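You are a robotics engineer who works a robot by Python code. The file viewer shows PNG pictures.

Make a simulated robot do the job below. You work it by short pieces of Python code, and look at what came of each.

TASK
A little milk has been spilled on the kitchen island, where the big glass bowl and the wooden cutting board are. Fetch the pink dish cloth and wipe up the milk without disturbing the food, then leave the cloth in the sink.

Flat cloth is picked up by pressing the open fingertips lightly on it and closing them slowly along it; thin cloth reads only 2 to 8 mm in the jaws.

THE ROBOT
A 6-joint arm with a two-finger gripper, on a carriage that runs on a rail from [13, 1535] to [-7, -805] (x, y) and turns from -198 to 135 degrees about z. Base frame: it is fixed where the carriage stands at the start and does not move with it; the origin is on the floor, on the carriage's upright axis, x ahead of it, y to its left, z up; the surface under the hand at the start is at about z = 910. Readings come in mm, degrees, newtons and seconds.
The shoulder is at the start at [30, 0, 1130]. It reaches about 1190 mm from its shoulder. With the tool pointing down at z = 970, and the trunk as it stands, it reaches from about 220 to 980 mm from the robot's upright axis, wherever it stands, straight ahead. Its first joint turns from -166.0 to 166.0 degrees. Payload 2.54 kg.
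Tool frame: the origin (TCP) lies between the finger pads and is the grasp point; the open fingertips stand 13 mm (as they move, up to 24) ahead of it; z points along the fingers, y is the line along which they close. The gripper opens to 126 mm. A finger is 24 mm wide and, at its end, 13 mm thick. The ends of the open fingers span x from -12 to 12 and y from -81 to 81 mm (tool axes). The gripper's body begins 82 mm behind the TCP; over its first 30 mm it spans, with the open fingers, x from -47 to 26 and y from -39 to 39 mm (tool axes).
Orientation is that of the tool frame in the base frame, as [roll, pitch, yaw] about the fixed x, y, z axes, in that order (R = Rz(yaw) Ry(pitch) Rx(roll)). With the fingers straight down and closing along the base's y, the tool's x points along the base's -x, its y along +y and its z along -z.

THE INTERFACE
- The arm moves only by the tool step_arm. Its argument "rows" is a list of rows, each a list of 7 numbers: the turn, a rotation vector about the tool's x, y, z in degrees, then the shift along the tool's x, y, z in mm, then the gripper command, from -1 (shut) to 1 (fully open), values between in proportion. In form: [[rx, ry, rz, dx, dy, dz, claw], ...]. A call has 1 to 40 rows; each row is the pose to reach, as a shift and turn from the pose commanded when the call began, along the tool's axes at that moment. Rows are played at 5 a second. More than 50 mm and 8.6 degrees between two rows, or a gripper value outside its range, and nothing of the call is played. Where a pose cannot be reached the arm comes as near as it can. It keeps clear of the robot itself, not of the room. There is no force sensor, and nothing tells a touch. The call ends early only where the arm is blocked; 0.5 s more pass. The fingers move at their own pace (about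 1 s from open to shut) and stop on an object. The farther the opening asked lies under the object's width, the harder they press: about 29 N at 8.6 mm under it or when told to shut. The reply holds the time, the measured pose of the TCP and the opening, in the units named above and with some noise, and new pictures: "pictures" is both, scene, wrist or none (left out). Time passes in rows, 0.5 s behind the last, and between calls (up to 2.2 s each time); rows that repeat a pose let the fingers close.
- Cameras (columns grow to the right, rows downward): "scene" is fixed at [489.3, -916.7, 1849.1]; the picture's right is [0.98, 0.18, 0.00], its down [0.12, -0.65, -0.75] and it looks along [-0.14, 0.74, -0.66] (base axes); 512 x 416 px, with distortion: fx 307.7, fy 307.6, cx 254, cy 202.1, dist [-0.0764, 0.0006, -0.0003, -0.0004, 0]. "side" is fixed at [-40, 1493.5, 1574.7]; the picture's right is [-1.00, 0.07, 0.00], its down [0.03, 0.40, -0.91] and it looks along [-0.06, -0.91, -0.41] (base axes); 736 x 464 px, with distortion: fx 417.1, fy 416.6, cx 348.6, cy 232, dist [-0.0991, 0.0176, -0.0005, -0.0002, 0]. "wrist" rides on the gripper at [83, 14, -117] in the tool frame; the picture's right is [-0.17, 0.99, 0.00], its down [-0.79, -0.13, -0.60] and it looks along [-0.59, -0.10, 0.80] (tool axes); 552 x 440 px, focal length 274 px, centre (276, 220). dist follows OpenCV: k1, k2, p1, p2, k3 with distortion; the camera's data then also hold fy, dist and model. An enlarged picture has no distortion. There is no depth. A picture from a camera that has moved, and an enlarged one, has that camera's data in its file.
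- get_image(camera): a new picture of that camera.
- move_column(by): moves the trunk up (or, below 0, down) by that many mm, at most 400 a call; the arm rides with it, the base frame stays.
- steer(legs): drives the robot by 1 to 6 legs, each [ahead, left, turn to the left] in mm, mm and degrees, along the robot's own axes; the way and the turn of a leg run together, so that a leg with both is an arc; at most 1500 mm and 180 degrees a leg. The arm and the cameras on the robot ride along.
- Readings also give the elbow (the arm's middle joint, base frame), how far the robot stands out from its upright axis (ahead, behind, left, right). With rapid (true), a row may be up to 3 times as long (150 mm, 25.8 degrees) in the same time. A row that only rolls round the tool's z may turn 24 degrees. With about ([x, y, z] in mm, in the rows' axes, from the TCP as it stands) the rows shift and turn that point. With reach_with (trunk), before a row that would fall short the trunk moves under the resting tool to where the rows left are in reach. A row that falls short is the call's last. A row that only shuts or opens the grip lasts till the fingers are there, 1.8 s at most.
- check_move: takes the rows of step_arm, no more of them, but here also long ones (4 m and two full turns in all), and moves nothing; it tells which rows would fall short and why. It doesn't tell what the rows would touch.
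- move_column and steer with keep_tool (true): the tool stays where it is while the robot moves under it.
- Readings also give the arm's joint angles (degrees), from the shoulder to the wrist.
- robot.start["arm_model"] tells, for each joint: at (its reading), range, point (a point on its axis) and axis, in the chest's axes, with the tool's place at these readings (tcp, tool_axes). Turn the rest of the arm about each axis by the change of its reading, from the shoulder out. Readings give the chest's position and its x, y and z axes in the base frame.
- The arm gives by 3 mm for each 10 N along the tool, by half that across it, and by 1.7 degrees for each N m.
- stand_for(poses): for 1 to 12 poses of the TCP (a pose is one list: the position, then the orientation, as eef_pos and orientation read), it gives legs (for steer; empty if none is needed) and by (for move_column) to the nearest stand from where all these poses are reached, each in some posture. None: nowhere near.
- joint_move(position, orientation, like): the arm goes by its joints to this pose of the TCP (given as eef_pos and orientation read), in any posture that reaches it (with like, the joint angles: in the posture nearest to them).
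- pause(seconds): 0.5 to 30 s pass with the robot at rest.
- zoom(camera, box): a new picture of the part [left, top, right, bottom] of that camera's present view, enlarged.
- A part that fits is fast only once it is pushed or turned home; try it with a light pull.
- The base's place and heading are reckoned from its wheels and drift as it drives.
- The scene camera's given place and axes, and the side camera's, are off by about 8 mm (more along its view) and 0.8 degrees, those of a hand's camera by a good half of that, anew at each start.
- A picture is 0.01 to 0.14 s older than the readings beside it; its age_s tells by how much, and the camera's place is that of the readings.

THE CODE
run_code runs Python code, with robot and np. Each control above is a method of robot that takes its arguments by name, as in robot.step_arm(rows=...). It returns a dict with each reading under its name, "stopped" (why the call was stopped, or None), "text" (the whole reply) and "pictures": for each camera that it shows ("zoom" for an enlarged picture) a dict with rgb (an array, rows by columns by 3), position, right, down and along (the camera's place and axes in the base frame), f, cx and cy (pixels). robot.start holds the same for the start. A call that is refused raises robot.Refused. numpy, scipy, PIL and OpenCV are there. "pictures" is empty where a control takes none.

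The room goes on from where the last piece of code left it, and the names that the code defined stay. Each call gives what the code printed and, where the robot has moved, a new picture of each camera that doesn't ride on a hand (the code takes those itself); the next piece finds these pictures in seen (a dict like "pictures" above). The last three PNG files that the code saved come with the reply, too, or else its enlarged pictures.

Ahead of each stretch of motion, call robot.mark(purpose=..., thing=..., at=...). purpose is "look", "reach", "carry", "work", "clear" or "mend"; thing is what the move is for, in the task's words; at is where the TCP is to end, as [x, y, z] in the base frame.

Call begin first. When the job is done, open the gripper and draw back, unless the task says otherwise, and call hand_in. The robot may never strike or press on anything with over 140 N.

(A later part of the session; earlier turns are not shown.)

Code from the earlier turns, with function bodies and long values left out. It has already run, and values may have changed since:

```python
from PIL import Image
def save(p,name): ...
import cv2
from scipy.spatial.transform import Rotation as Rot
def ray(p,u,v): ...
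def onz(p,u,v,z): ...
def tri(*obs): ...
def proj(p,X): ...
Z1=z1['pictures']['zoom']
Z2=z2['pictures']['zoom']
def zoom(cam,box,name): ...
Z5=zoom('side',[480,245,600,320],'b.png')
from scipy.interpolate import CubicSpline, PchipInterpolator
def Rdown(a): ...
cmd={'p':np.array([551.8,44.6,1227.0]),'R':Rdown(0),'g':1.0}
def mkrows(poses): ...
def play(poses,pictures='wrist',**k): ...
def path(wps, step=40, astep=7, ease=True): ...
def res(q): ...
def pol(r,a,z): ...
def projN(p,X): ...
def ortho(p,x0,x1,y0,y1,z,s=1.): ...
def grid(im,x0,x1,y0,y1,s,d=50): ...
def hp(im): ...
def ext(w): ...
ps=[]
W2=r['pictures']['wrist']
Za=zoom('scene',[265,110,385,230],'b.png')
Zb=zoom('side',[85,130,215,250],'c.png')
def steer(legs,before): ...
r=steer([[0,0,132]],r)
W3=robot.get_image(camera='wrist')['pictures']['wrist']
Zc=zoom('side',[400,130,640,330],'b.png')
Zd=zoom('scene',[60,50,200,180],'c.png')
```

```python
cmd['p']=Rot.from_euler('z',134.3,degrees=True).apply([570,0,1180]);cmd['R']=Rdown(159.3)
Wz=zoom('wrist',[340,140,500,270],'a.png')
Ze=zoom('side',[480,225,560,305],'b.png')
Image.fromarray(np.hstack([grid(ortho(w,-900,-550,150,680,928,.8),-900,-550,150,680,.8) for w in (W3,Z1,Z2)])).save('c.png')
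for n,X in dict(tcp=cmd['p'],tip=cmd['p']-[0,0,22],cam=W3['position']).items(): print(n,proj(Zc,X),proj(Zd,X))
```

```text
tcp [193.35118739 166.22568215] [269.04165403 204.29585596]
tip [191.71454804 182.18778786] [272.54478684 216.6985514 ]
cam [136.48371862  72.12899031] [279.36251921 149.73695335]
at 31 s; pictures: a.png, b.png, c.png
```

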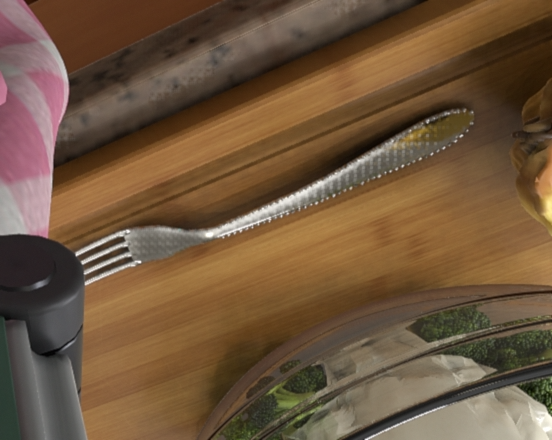

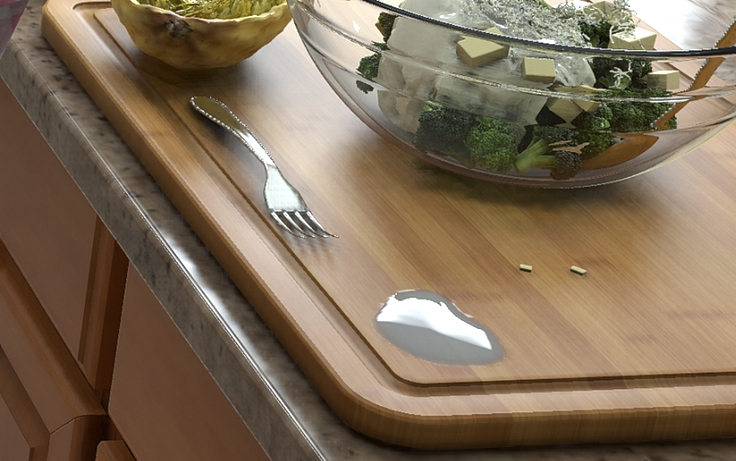

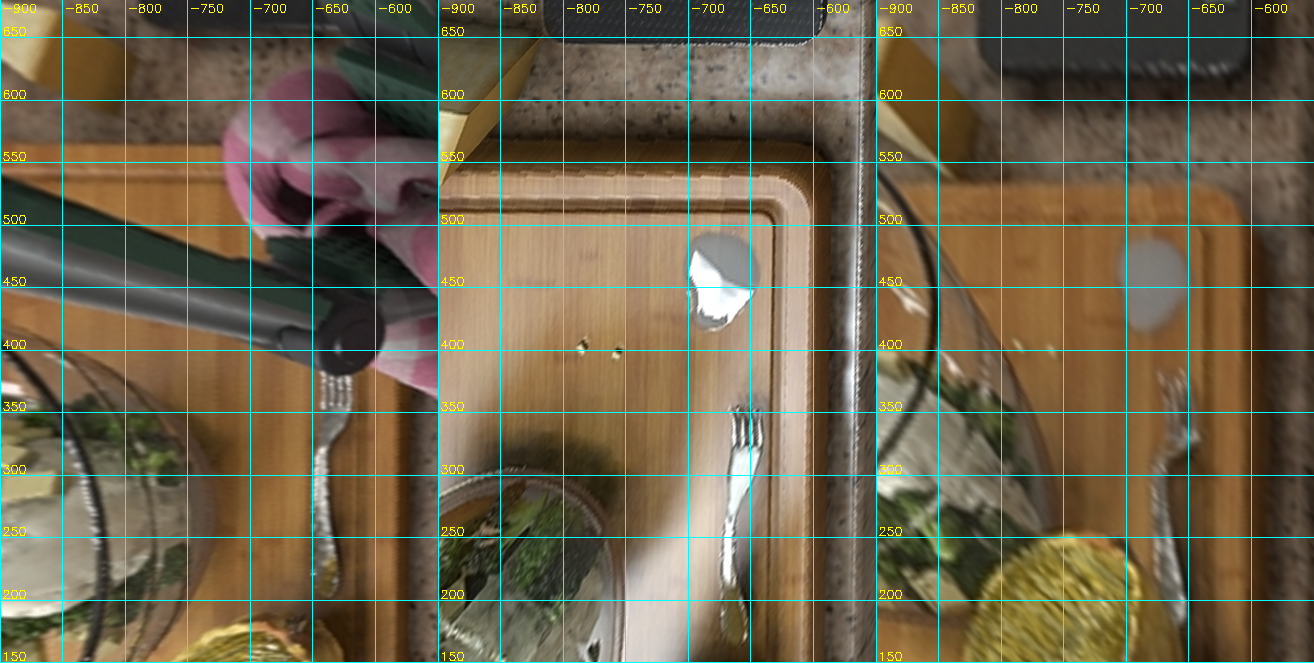

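```python
robot.mark(purpose='carry',thing='pink dish cloth to the milk',at=[-525,482,1070])
r=play(path([[*cmd['p'],159.3,-1],[-470,462,1135,173,-1],[-525,482,1070,180,-1]],step=35))
W4=r['pictures']['wrist'];save(W4,'a.png')
Zf=zoom('side',[440,190,600,320],'b.png')
Zg=zoom('scene',[70,90,160,180],'c.png')
```

```text
t 33.1 pos [-523.8, 483.6, 1071.9] cmd [-525.  482. 1070.] ori [-179.9, 0.0, -0.3] w 5.0 stopped None j [-3.4, 30.5, 0.0, 120.4, -0.2, 89.9, -42.2]
at 34 s; pictures: scene, side, a.png, b.png, c.png
```

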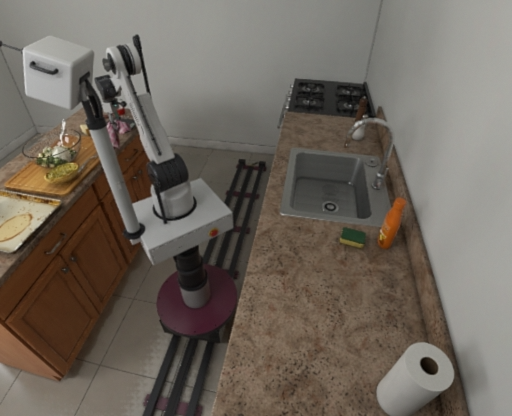

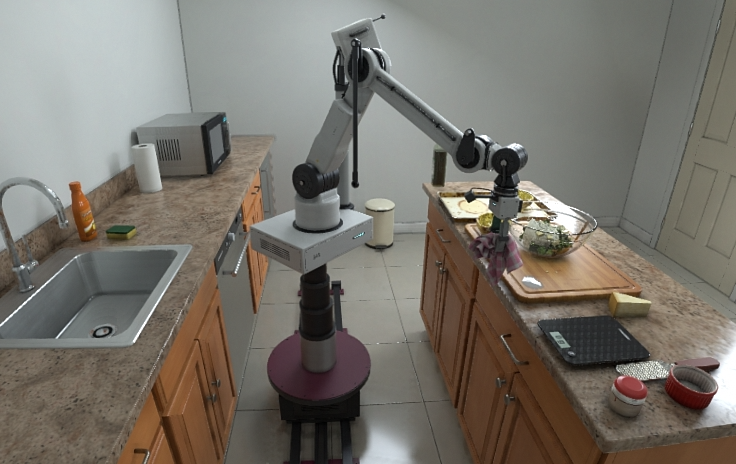

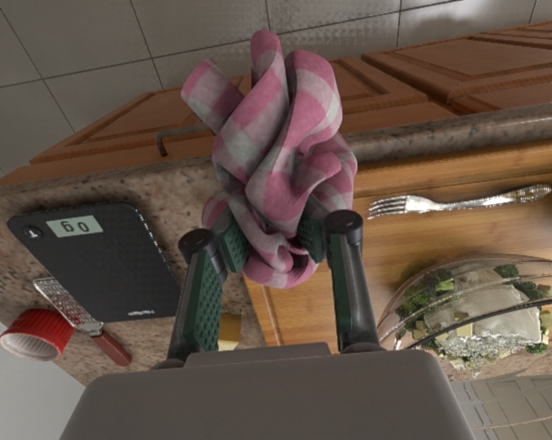

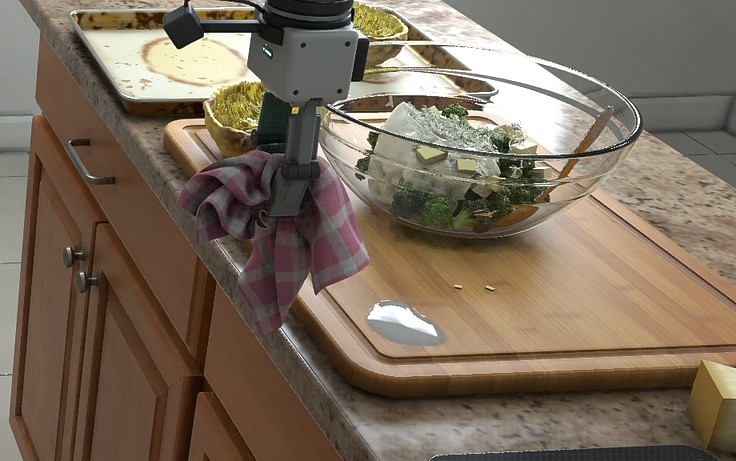

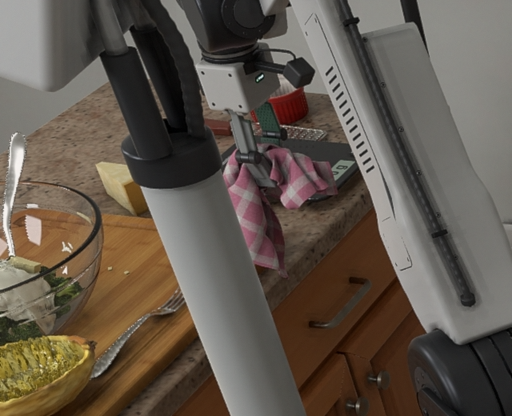

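```python
Wz2=zoom('wrist',[355,130,552,287],'a.png')
Image.fromarray(np.hstack([grid(ortho(w,-900,-520,150,720,928,.8),-900,-520,150,720,.8) for w in (W3,W4)])).save('b.png')
for box in [(-665,-585,215,365),(-615,-575,215,380)]:
  out=[]
  for z in range(914,946,4):
    a=hp(ortho(W3,*box,z));b=hp(ortho(W4,box[0]-15,box[1]+15,box[2]-15,box[3]+15,z))
    m=cv2.matchTemplate(b,a,cv2.TM_CCOEFF_NORMED);_,mx,_,l=cv2.minMaxLoc(m);out.append((z,round(mx,2),l[0]-15,l[1]-15))
  print(out)
for n,X in dict(tcp=cmd['p'],tip=cmd['p']-[0,0,22],cam=W4['position']).items(): print(n,proj(Zf,X),proj(Zg,X))
```

```text
[(914, 0.68, -2, 9), (918, 0.64, -3, 8), (922, 0.61, -3, 6), (926, 0.61, -4, 5), (930, 0.62, -4, 3), (934, 0.62, -4, 1), (938, 0.63, -5, -1), (942, 0.62, -5, -3)]
[(914, 0.72, -2, -2), (918, 0.75, -3, -2), (922, 0.81, -3, -15), (926, 0.86, -3, -15), (930, 0.86, -3, -15), (934, 0.76, -3, -15), (938, 0.59, -4, -8), (942, 0.6, -6, -3)]
tcp [270.61887973 195.30232483] [293.42207391 156.40585423]
tip [266.76330195 219.38109507] [298.47930803 172.61726983]
cam [184.49458711  56.52993988] [322.95293461  74.46137468]
at 34 s; pictures: a.png, b.png
```

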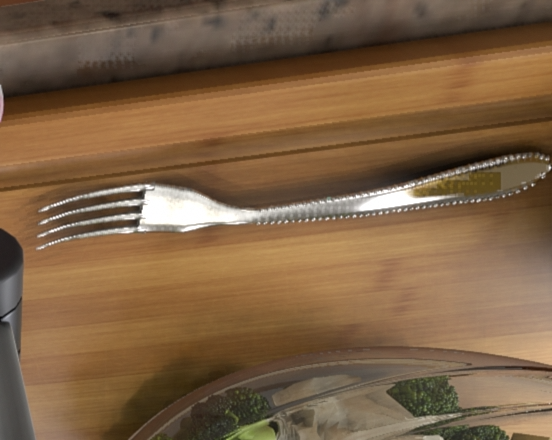

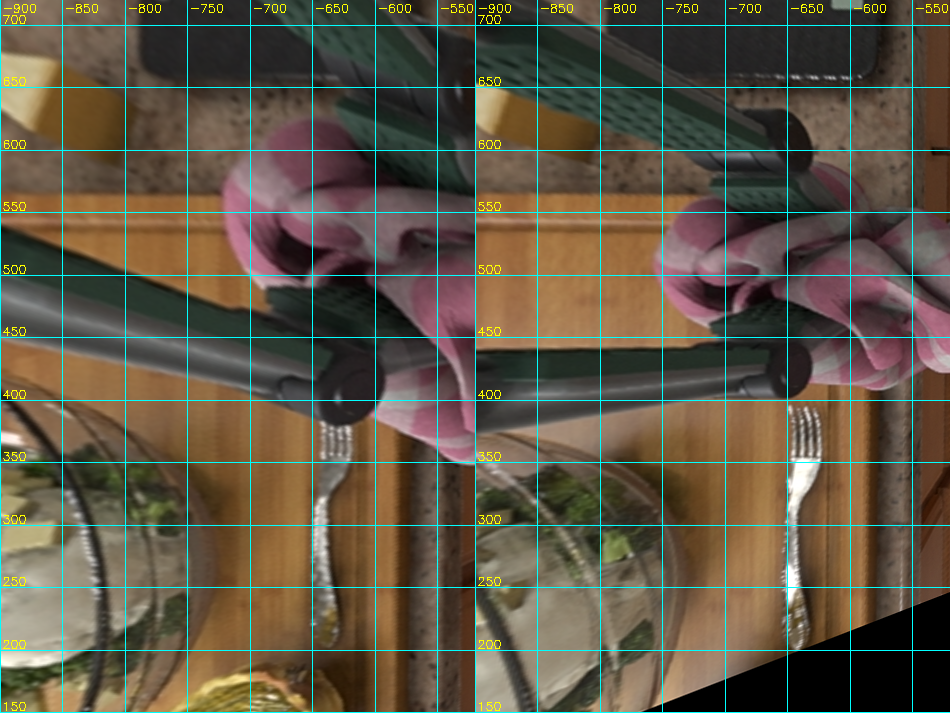

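```python
robot.mark(purpose='work',thing='wipe the milk with the pink dish cloth',at=[-628,487,955])
r=play(path([[-525,482,1070,180,-1],[-553,486,1005,180,-1],[-592,487,968,180,-1],[-628,487,955,180,-1]],step=20))
W5=r['pictures']['wrist'];save(W5,'a.png')
Zh=zoom('side',[470,230,590,320],'b.png')
Zi=zoom('scene',[70,105,145,175],'c.png')
```

```text
t 36.4 pos [-625.5, 489.0, 956.0] cmd [-628.  487.  955.] ori [-179.9, -0.1, -0.3] w 5.0 stopped None j [-8.2, 47.5, 0.0, 125.5, -0.3, 90.1, -37.3]
at 37 s; pictures: scene, side, a.png, b.png, c.png
```

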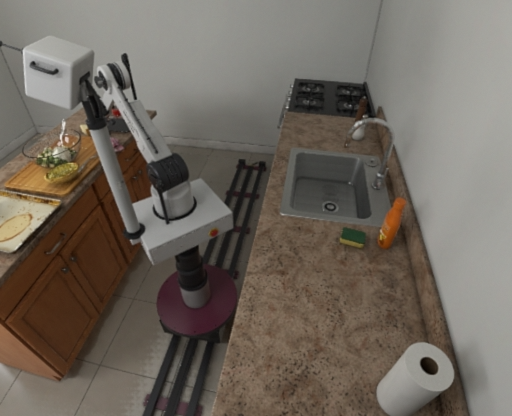

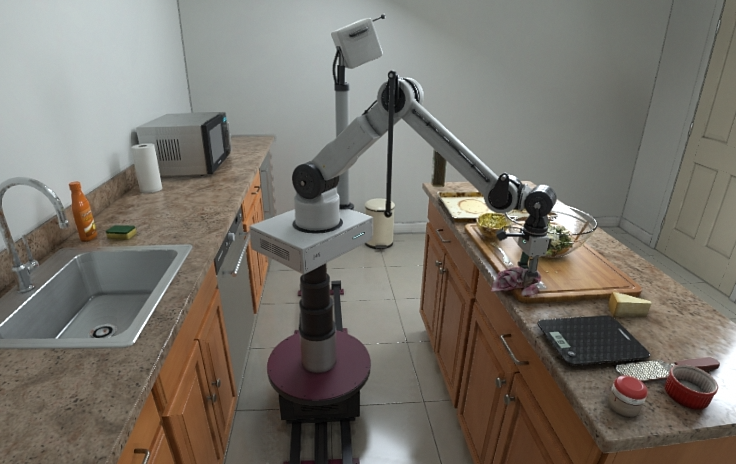

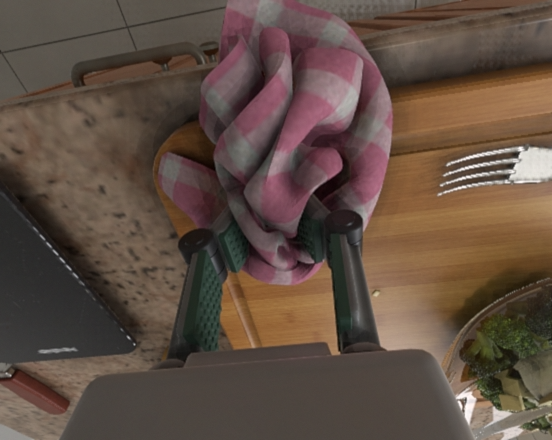

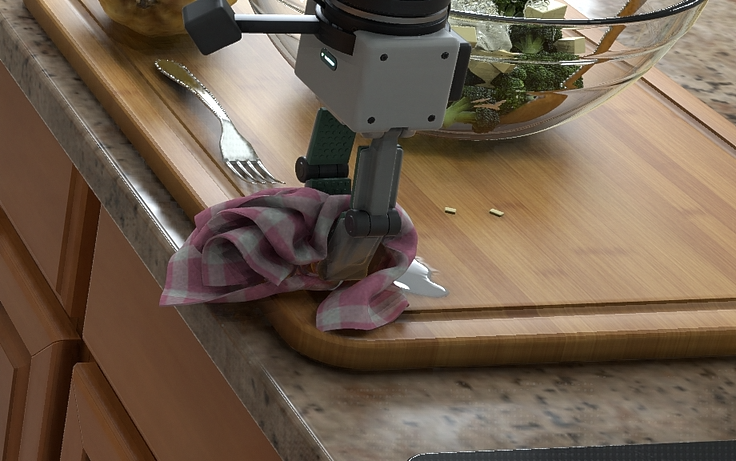

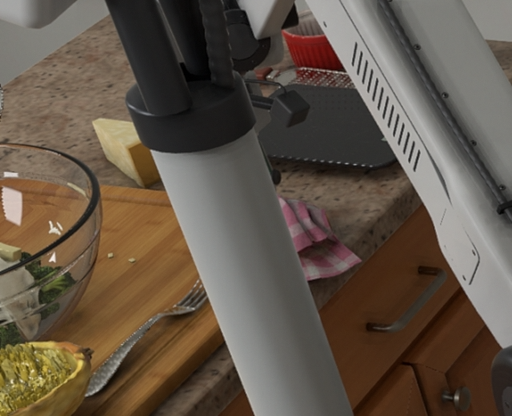

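```python
Image.fromarray(np.hstack([grid(ortho(w,-820,-500,330,620,931,.5),-820,-500,330,620,.5) for w in (W5,)])).save('a.png')
print('crumb',onz(W5,376,293,931), 'fork tips',tri((W5,438,195),(Wz2,37,248)),tri((W5,447,165),(Wz2,39,211)))
Zj=zoom('side',[490,255,560,305],'b.png')
```

```text
crumb [-736.03526971  424.02561872  931.        ] fork tips (array([-637.7,  398.8,  943.7]), [0.7, 0.7]) (array([-618. ,  399.3,  946.5]), [0.8, 0.8])
at 39 s; pictures: a.png, b.png
```

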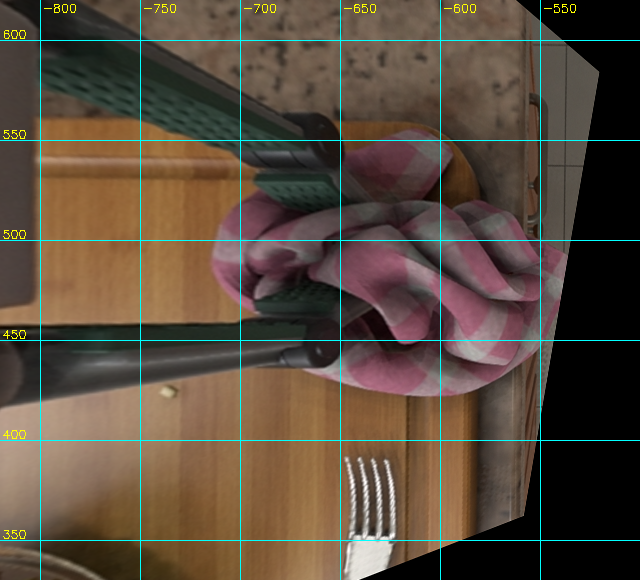

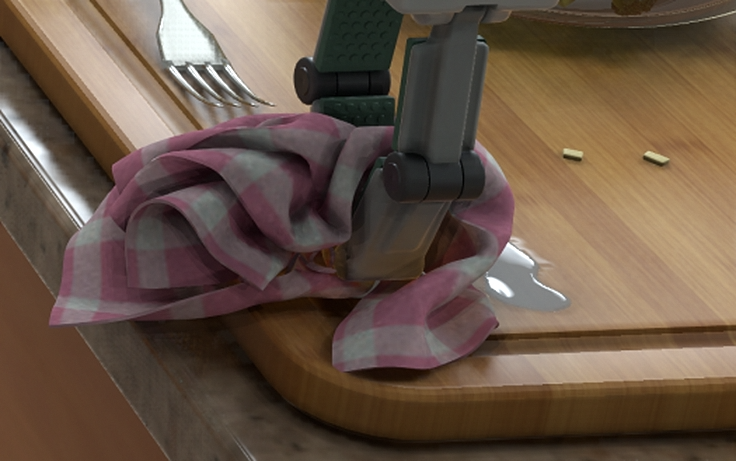

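```python
robot.mark(purpose='work',thing='wipe the milk with the pink dish cloth',at=[-735,494,953])
r=play(path([[-628,487,955,180,-1],[-660,487,953,180,-1],[-700,489,953,180,-1],[-735,494,953,180,-1]],step=10))
W6=r['pictures']['wrist'];save(W6,'a.png')
Zj=zoom('side',[500,250,590,315],'b.png')
Zi=zoom('scene',[70,105,145,175],'c.png')
```

```text
t 42.7 pos [-732.7, 496.2, 957.0] cmd [-735.  494.  953.] ori [-179.8, -0.4, -0.1] w 5.0 stopped None j [-12.2, 58.5, 0.0, 114.6, -0.3, 90.2, -33.4]
at 44 s; pictures: scene, side, a.png, b.png, c.png
```

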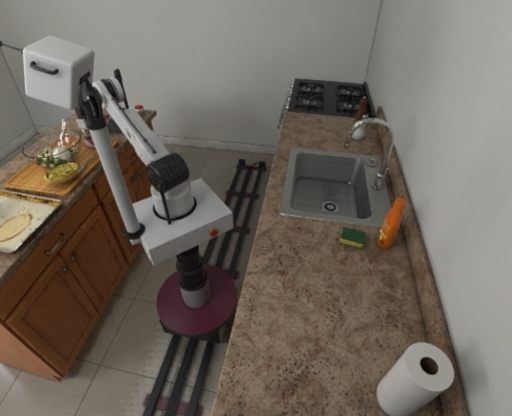

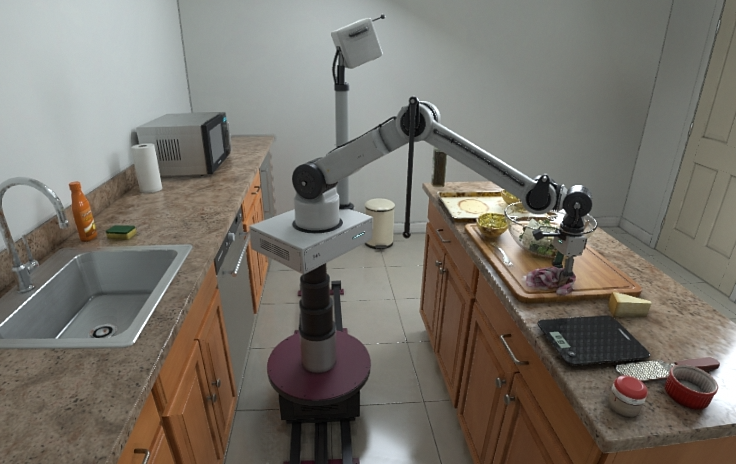

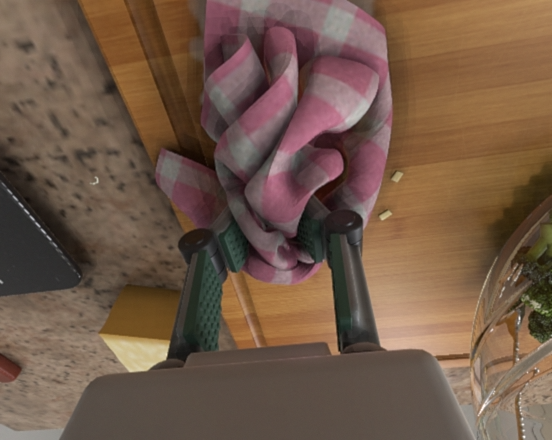

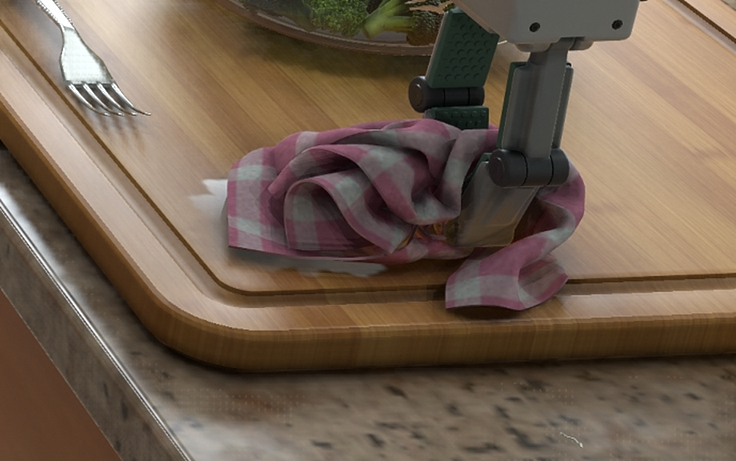

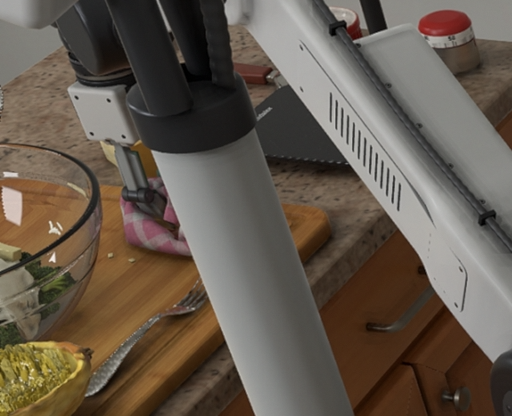

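```python
Zk=zoom('side',[510,268,570,306],'a.png')
def shiftcam(p,d=(15,29,5)):
    q=dict(p);q['position']=np.array(p['position'])+d;return q
Image.fromarray(np.hstack([grid(ortho(w,-820,-560,370,600,933,.5),-820,-560,370,600,.5) for w in (W6,shiftcam(Zj),shiftcam(Z5))])).save('b.png')
Wz3=zoom('wrist',[130,0,330,160],'c.png')
```

```text
at 47 s; pictures: a.png, b.png, c.png
```

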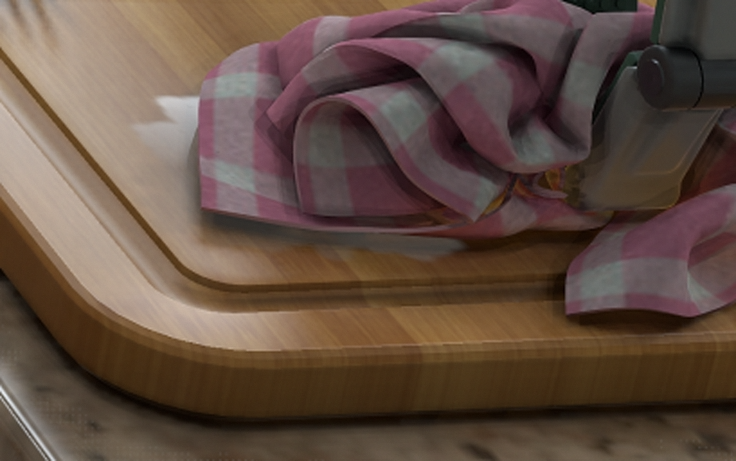

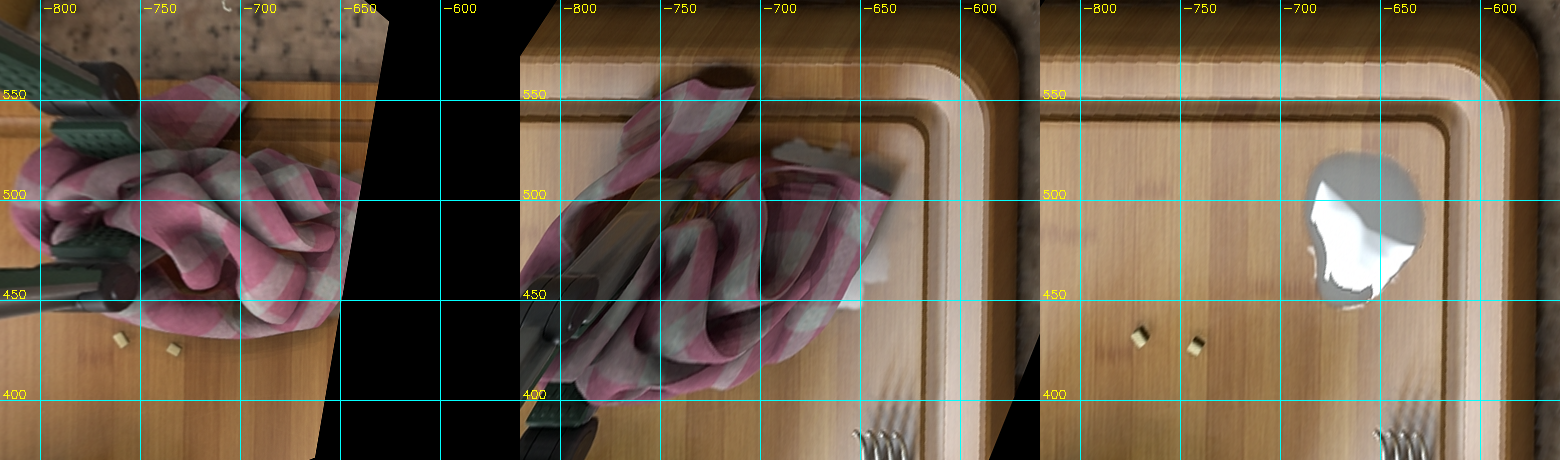

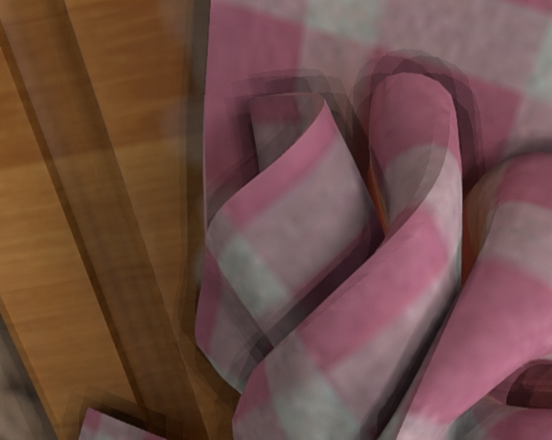

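```python
def RT(a,t): return Rot.from_euler('z',a-180,degrees=True)*Rot.from_euler('y',t,degrees=True)*Rdown(180)
def path2(wps,step=12,astep=4,ease=True):
    # x,y,z,yaw,tilt,grip
    W=np.array(wps,float)
    s=np.r_[0,np.cumsum(np.maximum(np.linalg.norm(np.diff(W[:,:3],axis=0),axis=1)/step,np.linalg.norm(np.diff(W[:,3:5],axis=0),axis=1)/astep)+1e-6)]
    f=PchipInterpolator(s,W)
    n=int(np.ceil(s[-1]))+2
    v=np.ones(n); v[0]=v[-1]=.35; v[1]=v[-2]=.75
    t=np.cumsum(v)/v.sum()*s[-1]
    return [(q[:3],RT(q[3],q[4]),q[5]) for q in f(t)]
ps=path2([[-735,494,953,180,0,-1],[-722,503,958,180,14,-1],[-695,510,959,180,26,-1],[-655,510,958.5,180,28,-1],[-645,500,958.5,180,28,-1],[-670,492,958.5,180,28,-1],[-715,498,958.5,180,28,-1],[-765,508,958.5,180,28,-1]],step=11)
print(len(ps),robot.check_move(rows=mkrows(ps))['text'])
```

```text
25 every row is in reach
at 49 s; pictures: scene, side
```

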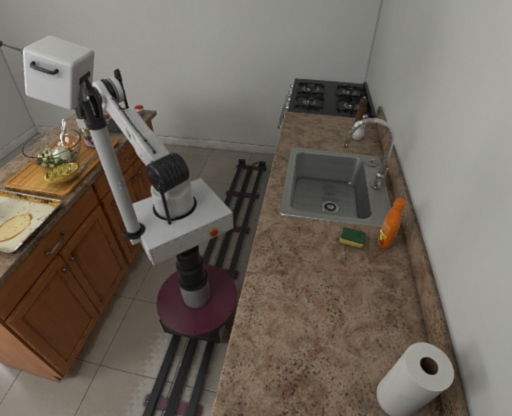

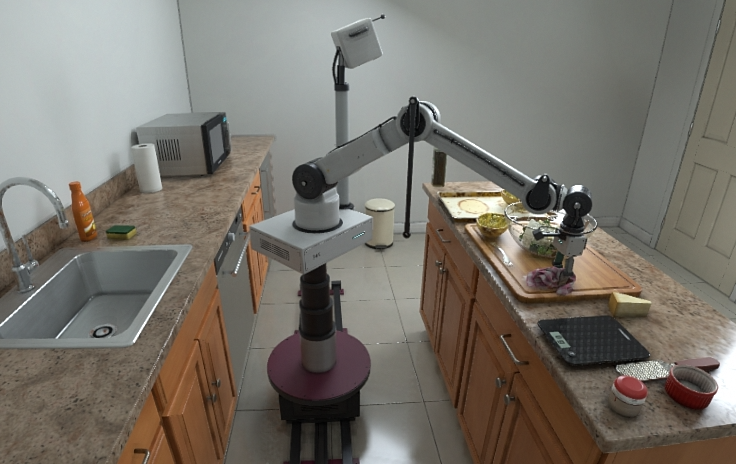

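```python
robot.mark(purpose='work',thing='wipe the milk with the pink dish cloth',at=[-648,506,959])
ps=path2([[-735,494,953,180,0,-1],[-722,503,958,180,14,-1],[-695,510,959,180,26,-1],[-665,510,959,180,28,-1],[-648,506,959,180,28,-1]],step=9,astep=3.5)
r=play(ps)
W7=r['pictures']['wrist'];save(W7,'a.png')
Zj=zoom('side',[485,245,585,315],'b.png')
Zi=zoom('scene',[70,105,145,175],'c.png')
```

```text
t 52.9 pos [-647.8, 507.6, 957.1] cmd [-648.  506.  959.] ori [-179.6, 28.1, -0.2] w 5.0 stopped None j [-2.6, 43.9, 0.0, 133.8, 19.8, 69.6, -46.4]
at 54 s; pictures: scene, side, a.png, b.png, c.png
```

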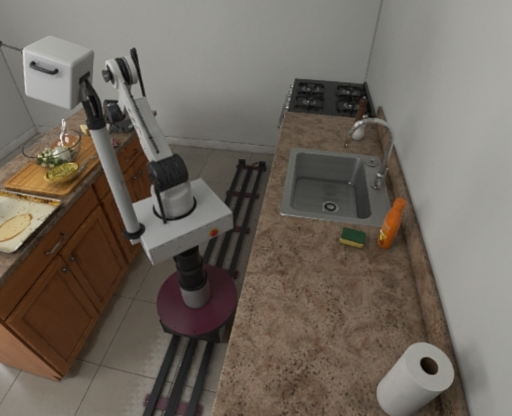

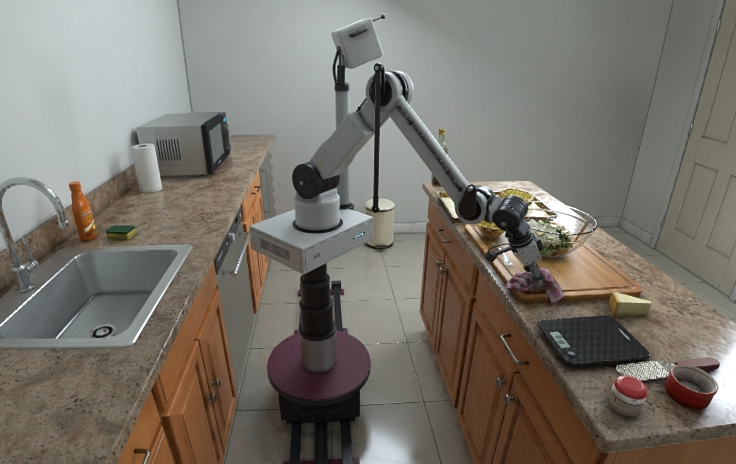

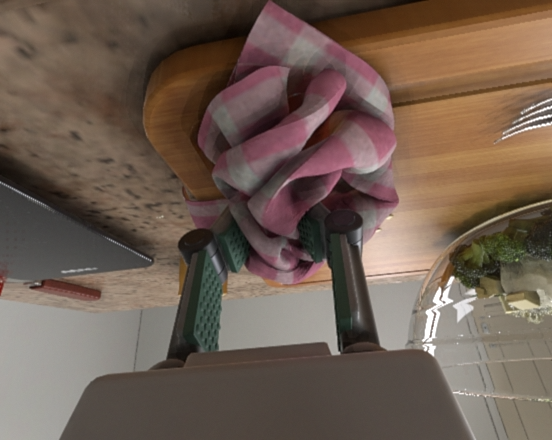

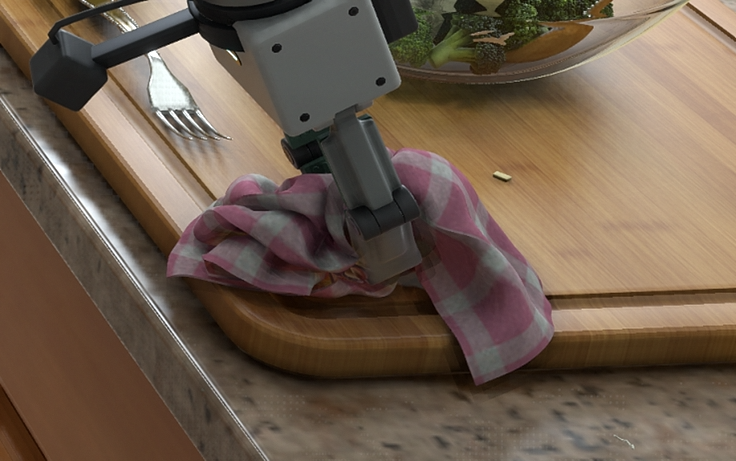

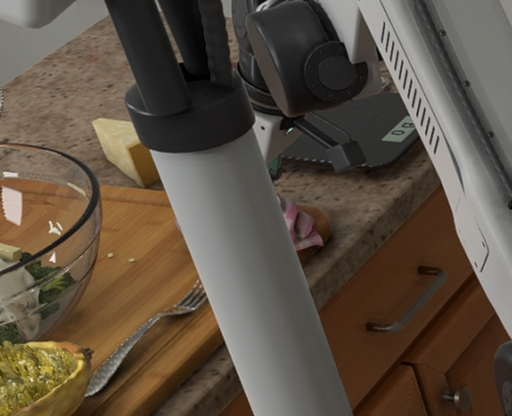

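```python
robot.mark(purpose='work',thing='wipe the milk with the pink dish cloth',at=[-765,506,957])
ps=path2([[-648,506,959,180,28,-1],[-634,497,957,180,28,-1],[-638,482,956,180,28,-1],[-670,478,956,180,28,-1],[-705,490,956,180,28,-1],[-735,502,956,180,28,-1],[-768,507,957,180,28,-1]],step=9,astep=3.5)
r=play(ps)
W8=r['pictures']['wrist'];save(W8,'a.png')
Zj=zoom('side',[500,250,590,315],'b.png')
Zi=zoom('scene',[70,105,145,175],'c.png')
```

```text
t 58.6 pos [-766.8, 508.1, 958.7] cmd [-768.  507.  957.] ori [-179.8, 27.9, -0.2] w 5.0 stopped None j [-8.3, 53.2, 0.0, 124.2, 17.5, 67.9, -40.5]
at 60 s; pictures: scene, side, a.png, b.png, c.png
```

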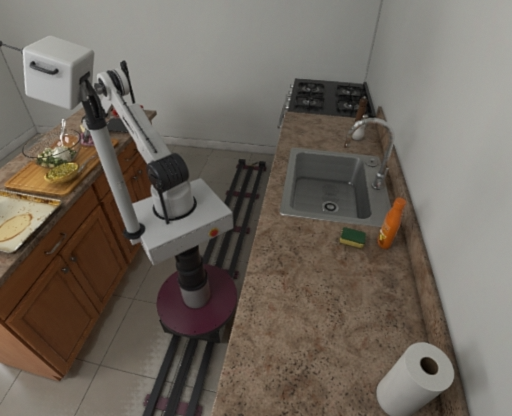

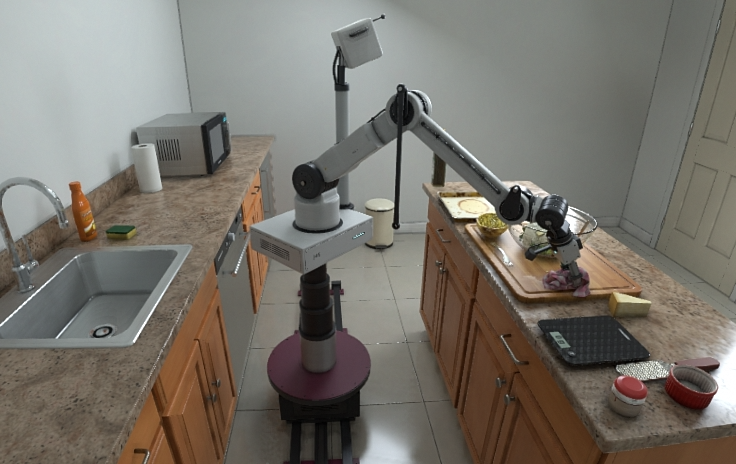

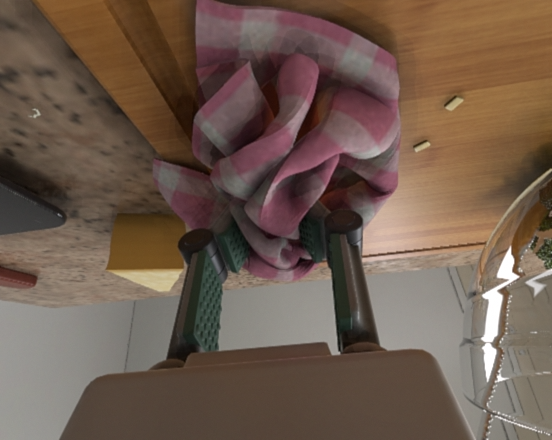

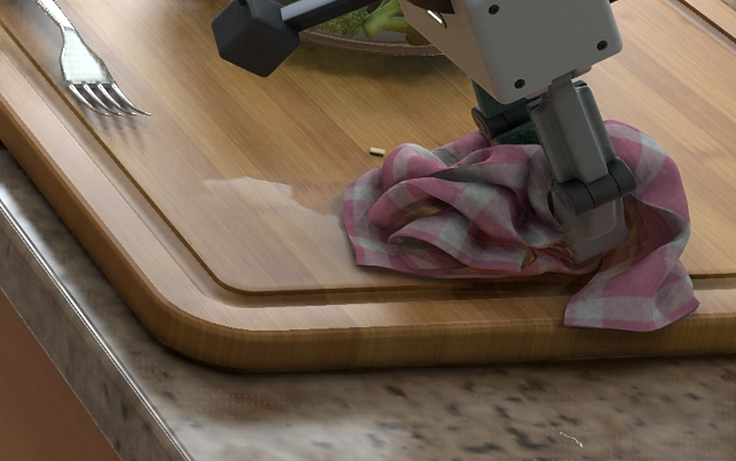

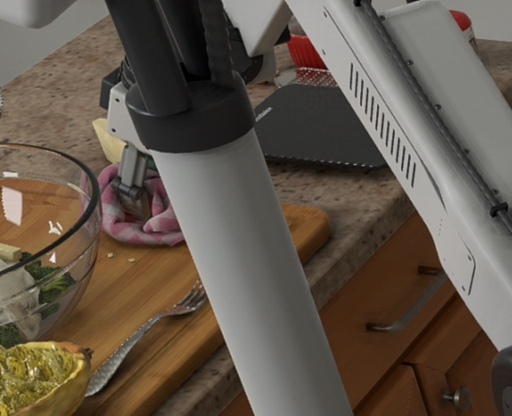

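```python
def avgzoom(cam,box,n=1):
    ps=[robot.zoom(camera=cam,box=box)['pictures']['zoom'] for _ in range(n)]
    q=dict(ps[0]);q['rgb']=np.mean([p['rgb'] for p in ps],0).astype(np.uint8);return q
def film(Z,name):
    B=(-800,-570,380,590)
    a=ortho(shiftcam(Z),*B,933,.4).astype(float);b=ortho(shiftcam(Z5),*B,933,.4).astype(float)
    d=np.clip(128+5*(cv2.GaussianBlur(a-b,(0,0),1.5)),0,255)
    Image.fromarray(np.hstack([grid(x.astype(np.uint8),*B,.4) for x in (a,d)])).save(name)
film(Zj,'a.png')
Zk=zoom('side',[510,268,570,306],'b.png')
```

```text
at 62 s; pictures: a.png, b.png
```

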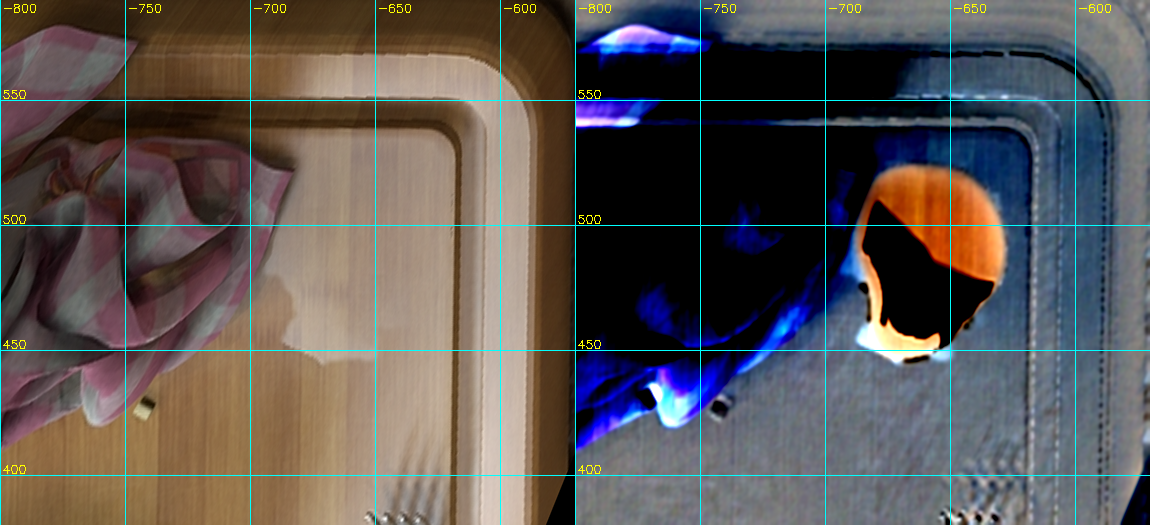

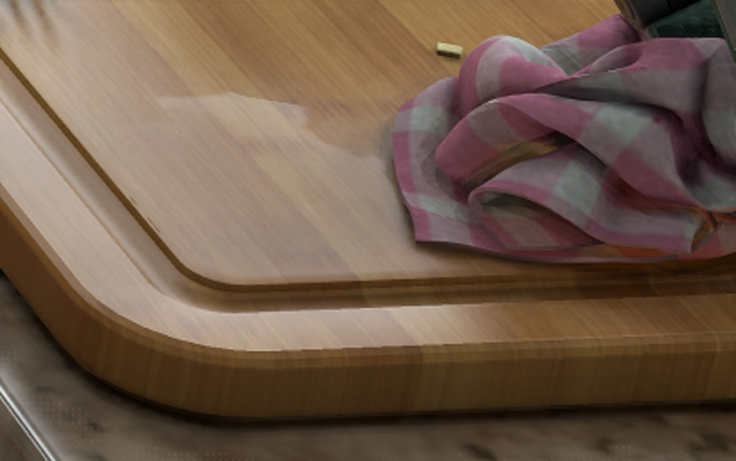

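```python
robot.mark(purpose='work',thing='wipe the milk with the pink dish cloth',at=[-775,508,957])
ps=path2([[-768,507,957,180,28,-1],[-735,495,957,185,28,-1],[-700,470,956,193,28,-1],[-668,460,956,196,28,-1],[-646,466,956,196,28,-1],[-640,488,956,192,28,-1],[-660,506,956,186,28,-1],[-710,508,956,181,28,-1],[-778,508,957,180,28,-1]],step=9.5,astep=3.5)
print(len(ps))
r=play(ps)
W9=r['pictures']['wrist'];save(W9,'a.png')
Zj=zoom('side',[500,250,590,315],'b.png')
Zk=zoom('side',[510,268,570,306],'c.png')
```

```text
34
t 69.4 pos [-776.6, 509.4, 956.7] cmd [-778.  508.  957.] ori [-179.9, 28.0, 0.0] w 5.0 stopped None j [-8.7, 54.4, 0.0, 123.0, 17.7, 68.0, -40.6]
at 70 s; pictures: scene, side, a.png, b.png, c.png
```

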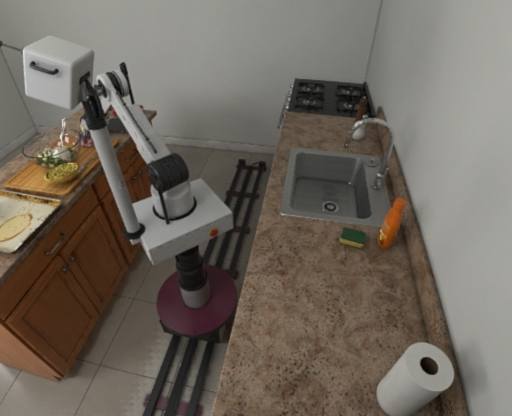

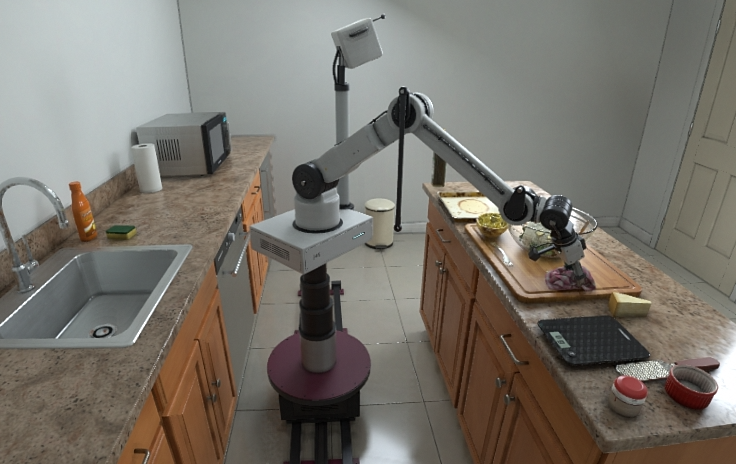

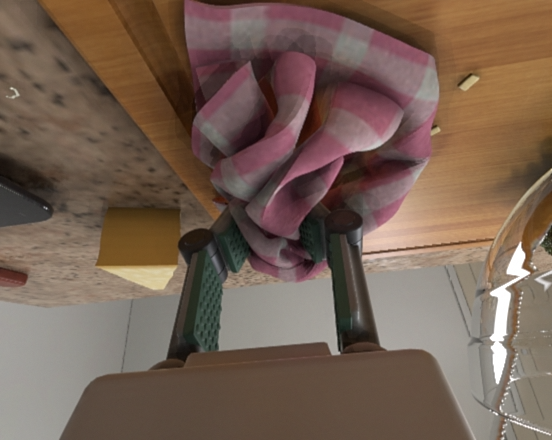

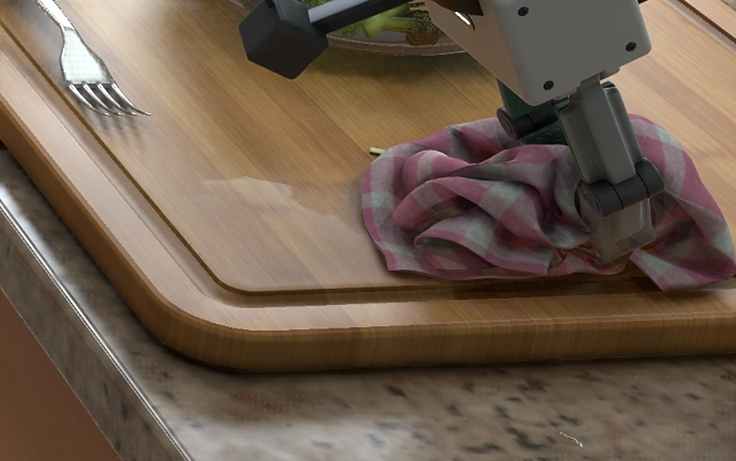

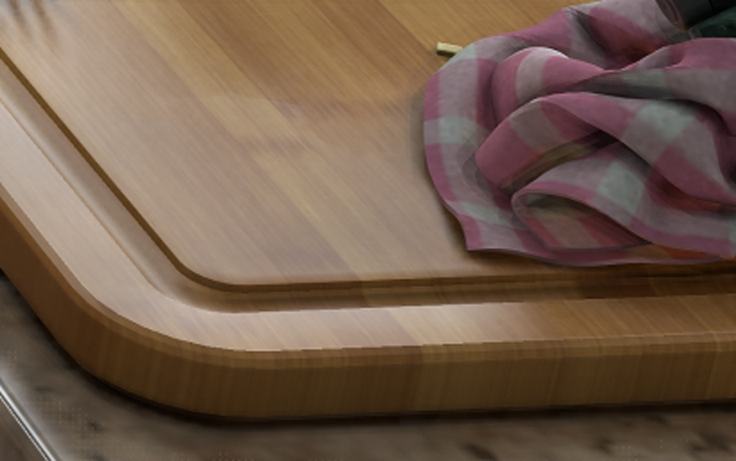

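```python
Zj=zoom('side',[500,250,590,315],'a.png')
Zk=zoom('side',[510,268,570,306],'b.png')
film(Zj,'c.png')
```

```text
at 73 s; pictures: a.png, b.png, c.png
```

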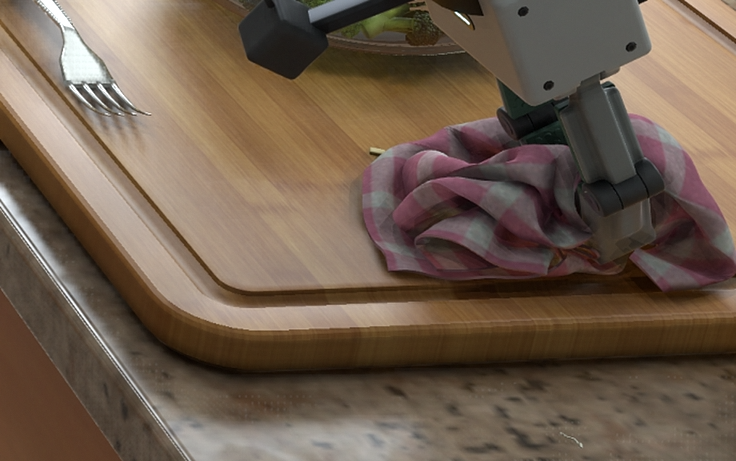

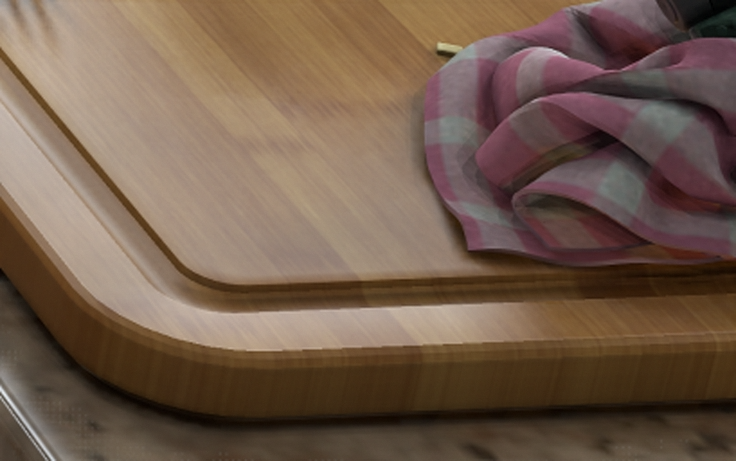

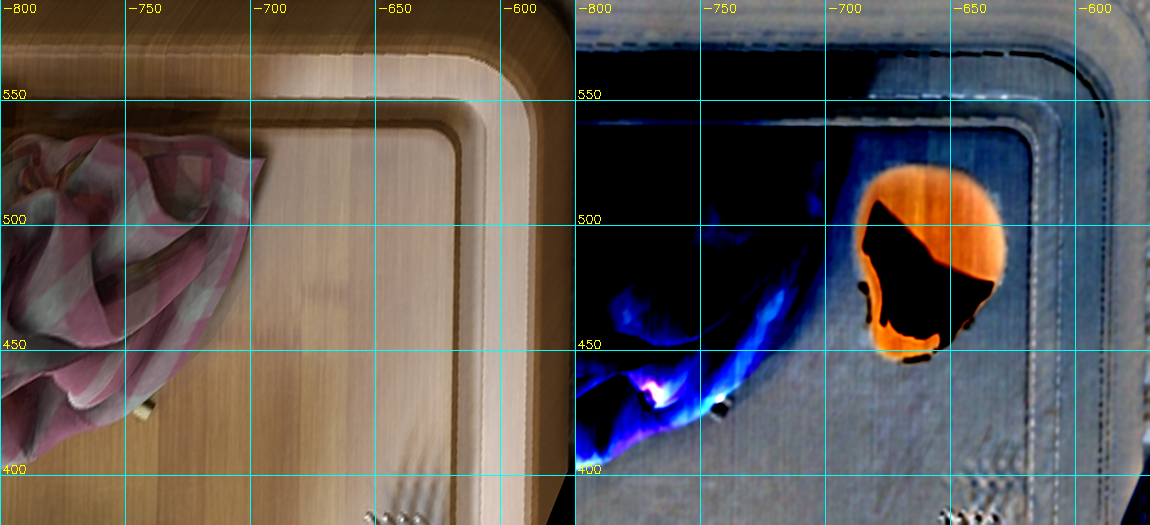

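```python
robot.mark(purpose='carry',thing='pink dish cloth to the sink',at=[-480,420,1170])
ps=path2([[-778,508,957,180,28,-1],[-770,508,1040,180,18,-1],[-720,503,1125,178,7,-1],[-610,470,1165,171,0,-1],[-480,420,1170,162,0,-1]],step=33,astep=6)
r=play(ps)
W10=r['pictures']['wrist'];save(W10,'a.png')
Zj=zoom('side',[480,245,600,320],'b.png')
Zi=zoom('scene',[70,105,145,175],'c.png')
```

```text
t 76.9 pos [-478.6, 418.8, 1167.9] cmd [-480.  420. 1170.] ori [-179.9, 0.2, -18.1] w 5.0 stopped None j [-4.8, 16.1, 0.0, 112.2, 0.0, 89.8, -22.8]
at 78 s; pictures: scene, side, a.png, b.png, c.png
```

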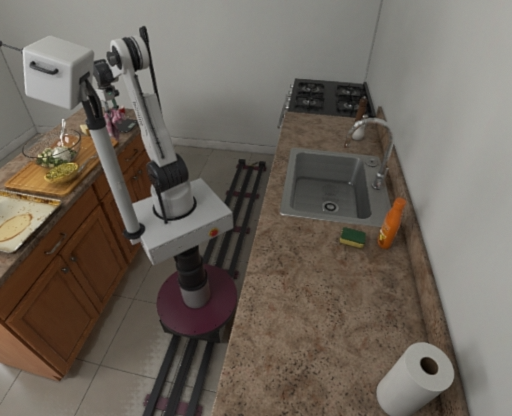

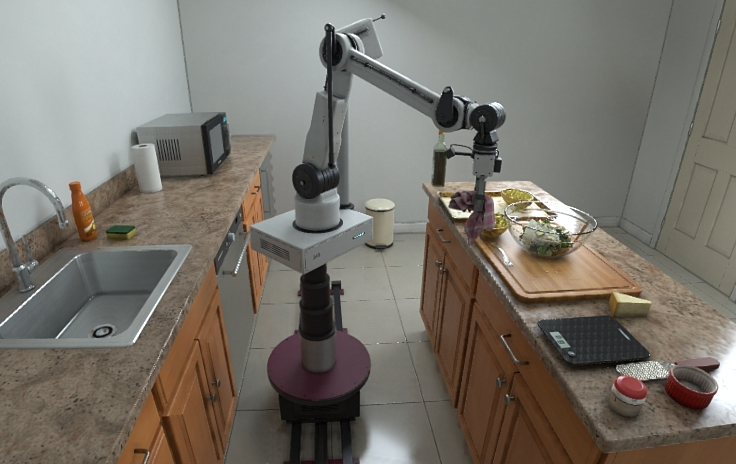

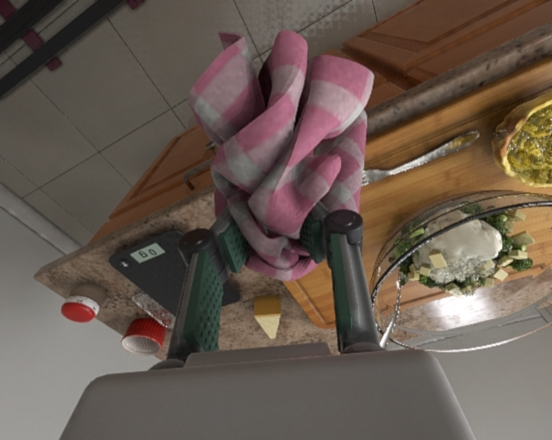

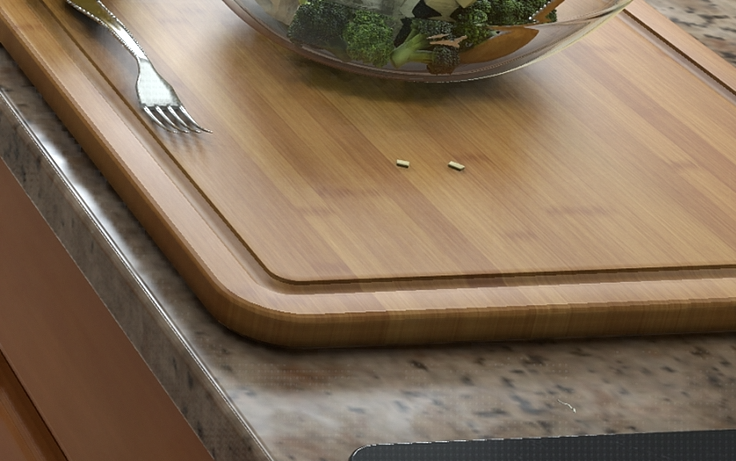

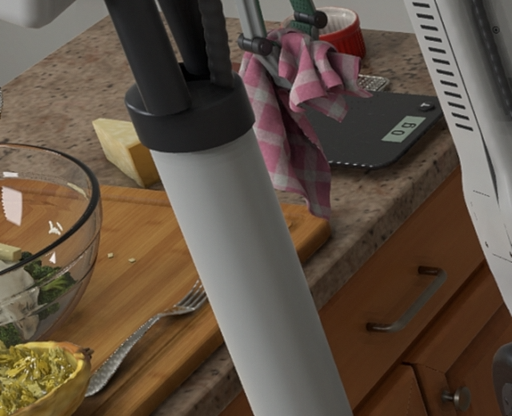

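```python
A=[zoom('side',b,'t.png') for b in ([560,215,700,303],[590,280,736,372],[420,170,560,258],[530,340,736,464])]
Image.fromarray(np.vstack([np.hstack([cv2.resize(a['rgb'],(736,461)) for a in A[:2]]),np.hstack([cv2.resize(a['rgb'],(736,461)) for a in A[2:]])])).save('a.png')
B=[zoom('scene',b,'t.png') for b in ([0,120,90,193],[0,180,100,261])]
Image.fromarray(np.hstack([b['rgb'] for b in B])).save('b.png')
Wz=zoom('wrist',[340,60,552,360],'c.png')
```

```text
at 83 s; pictures: t.png, b.png, c.png
```

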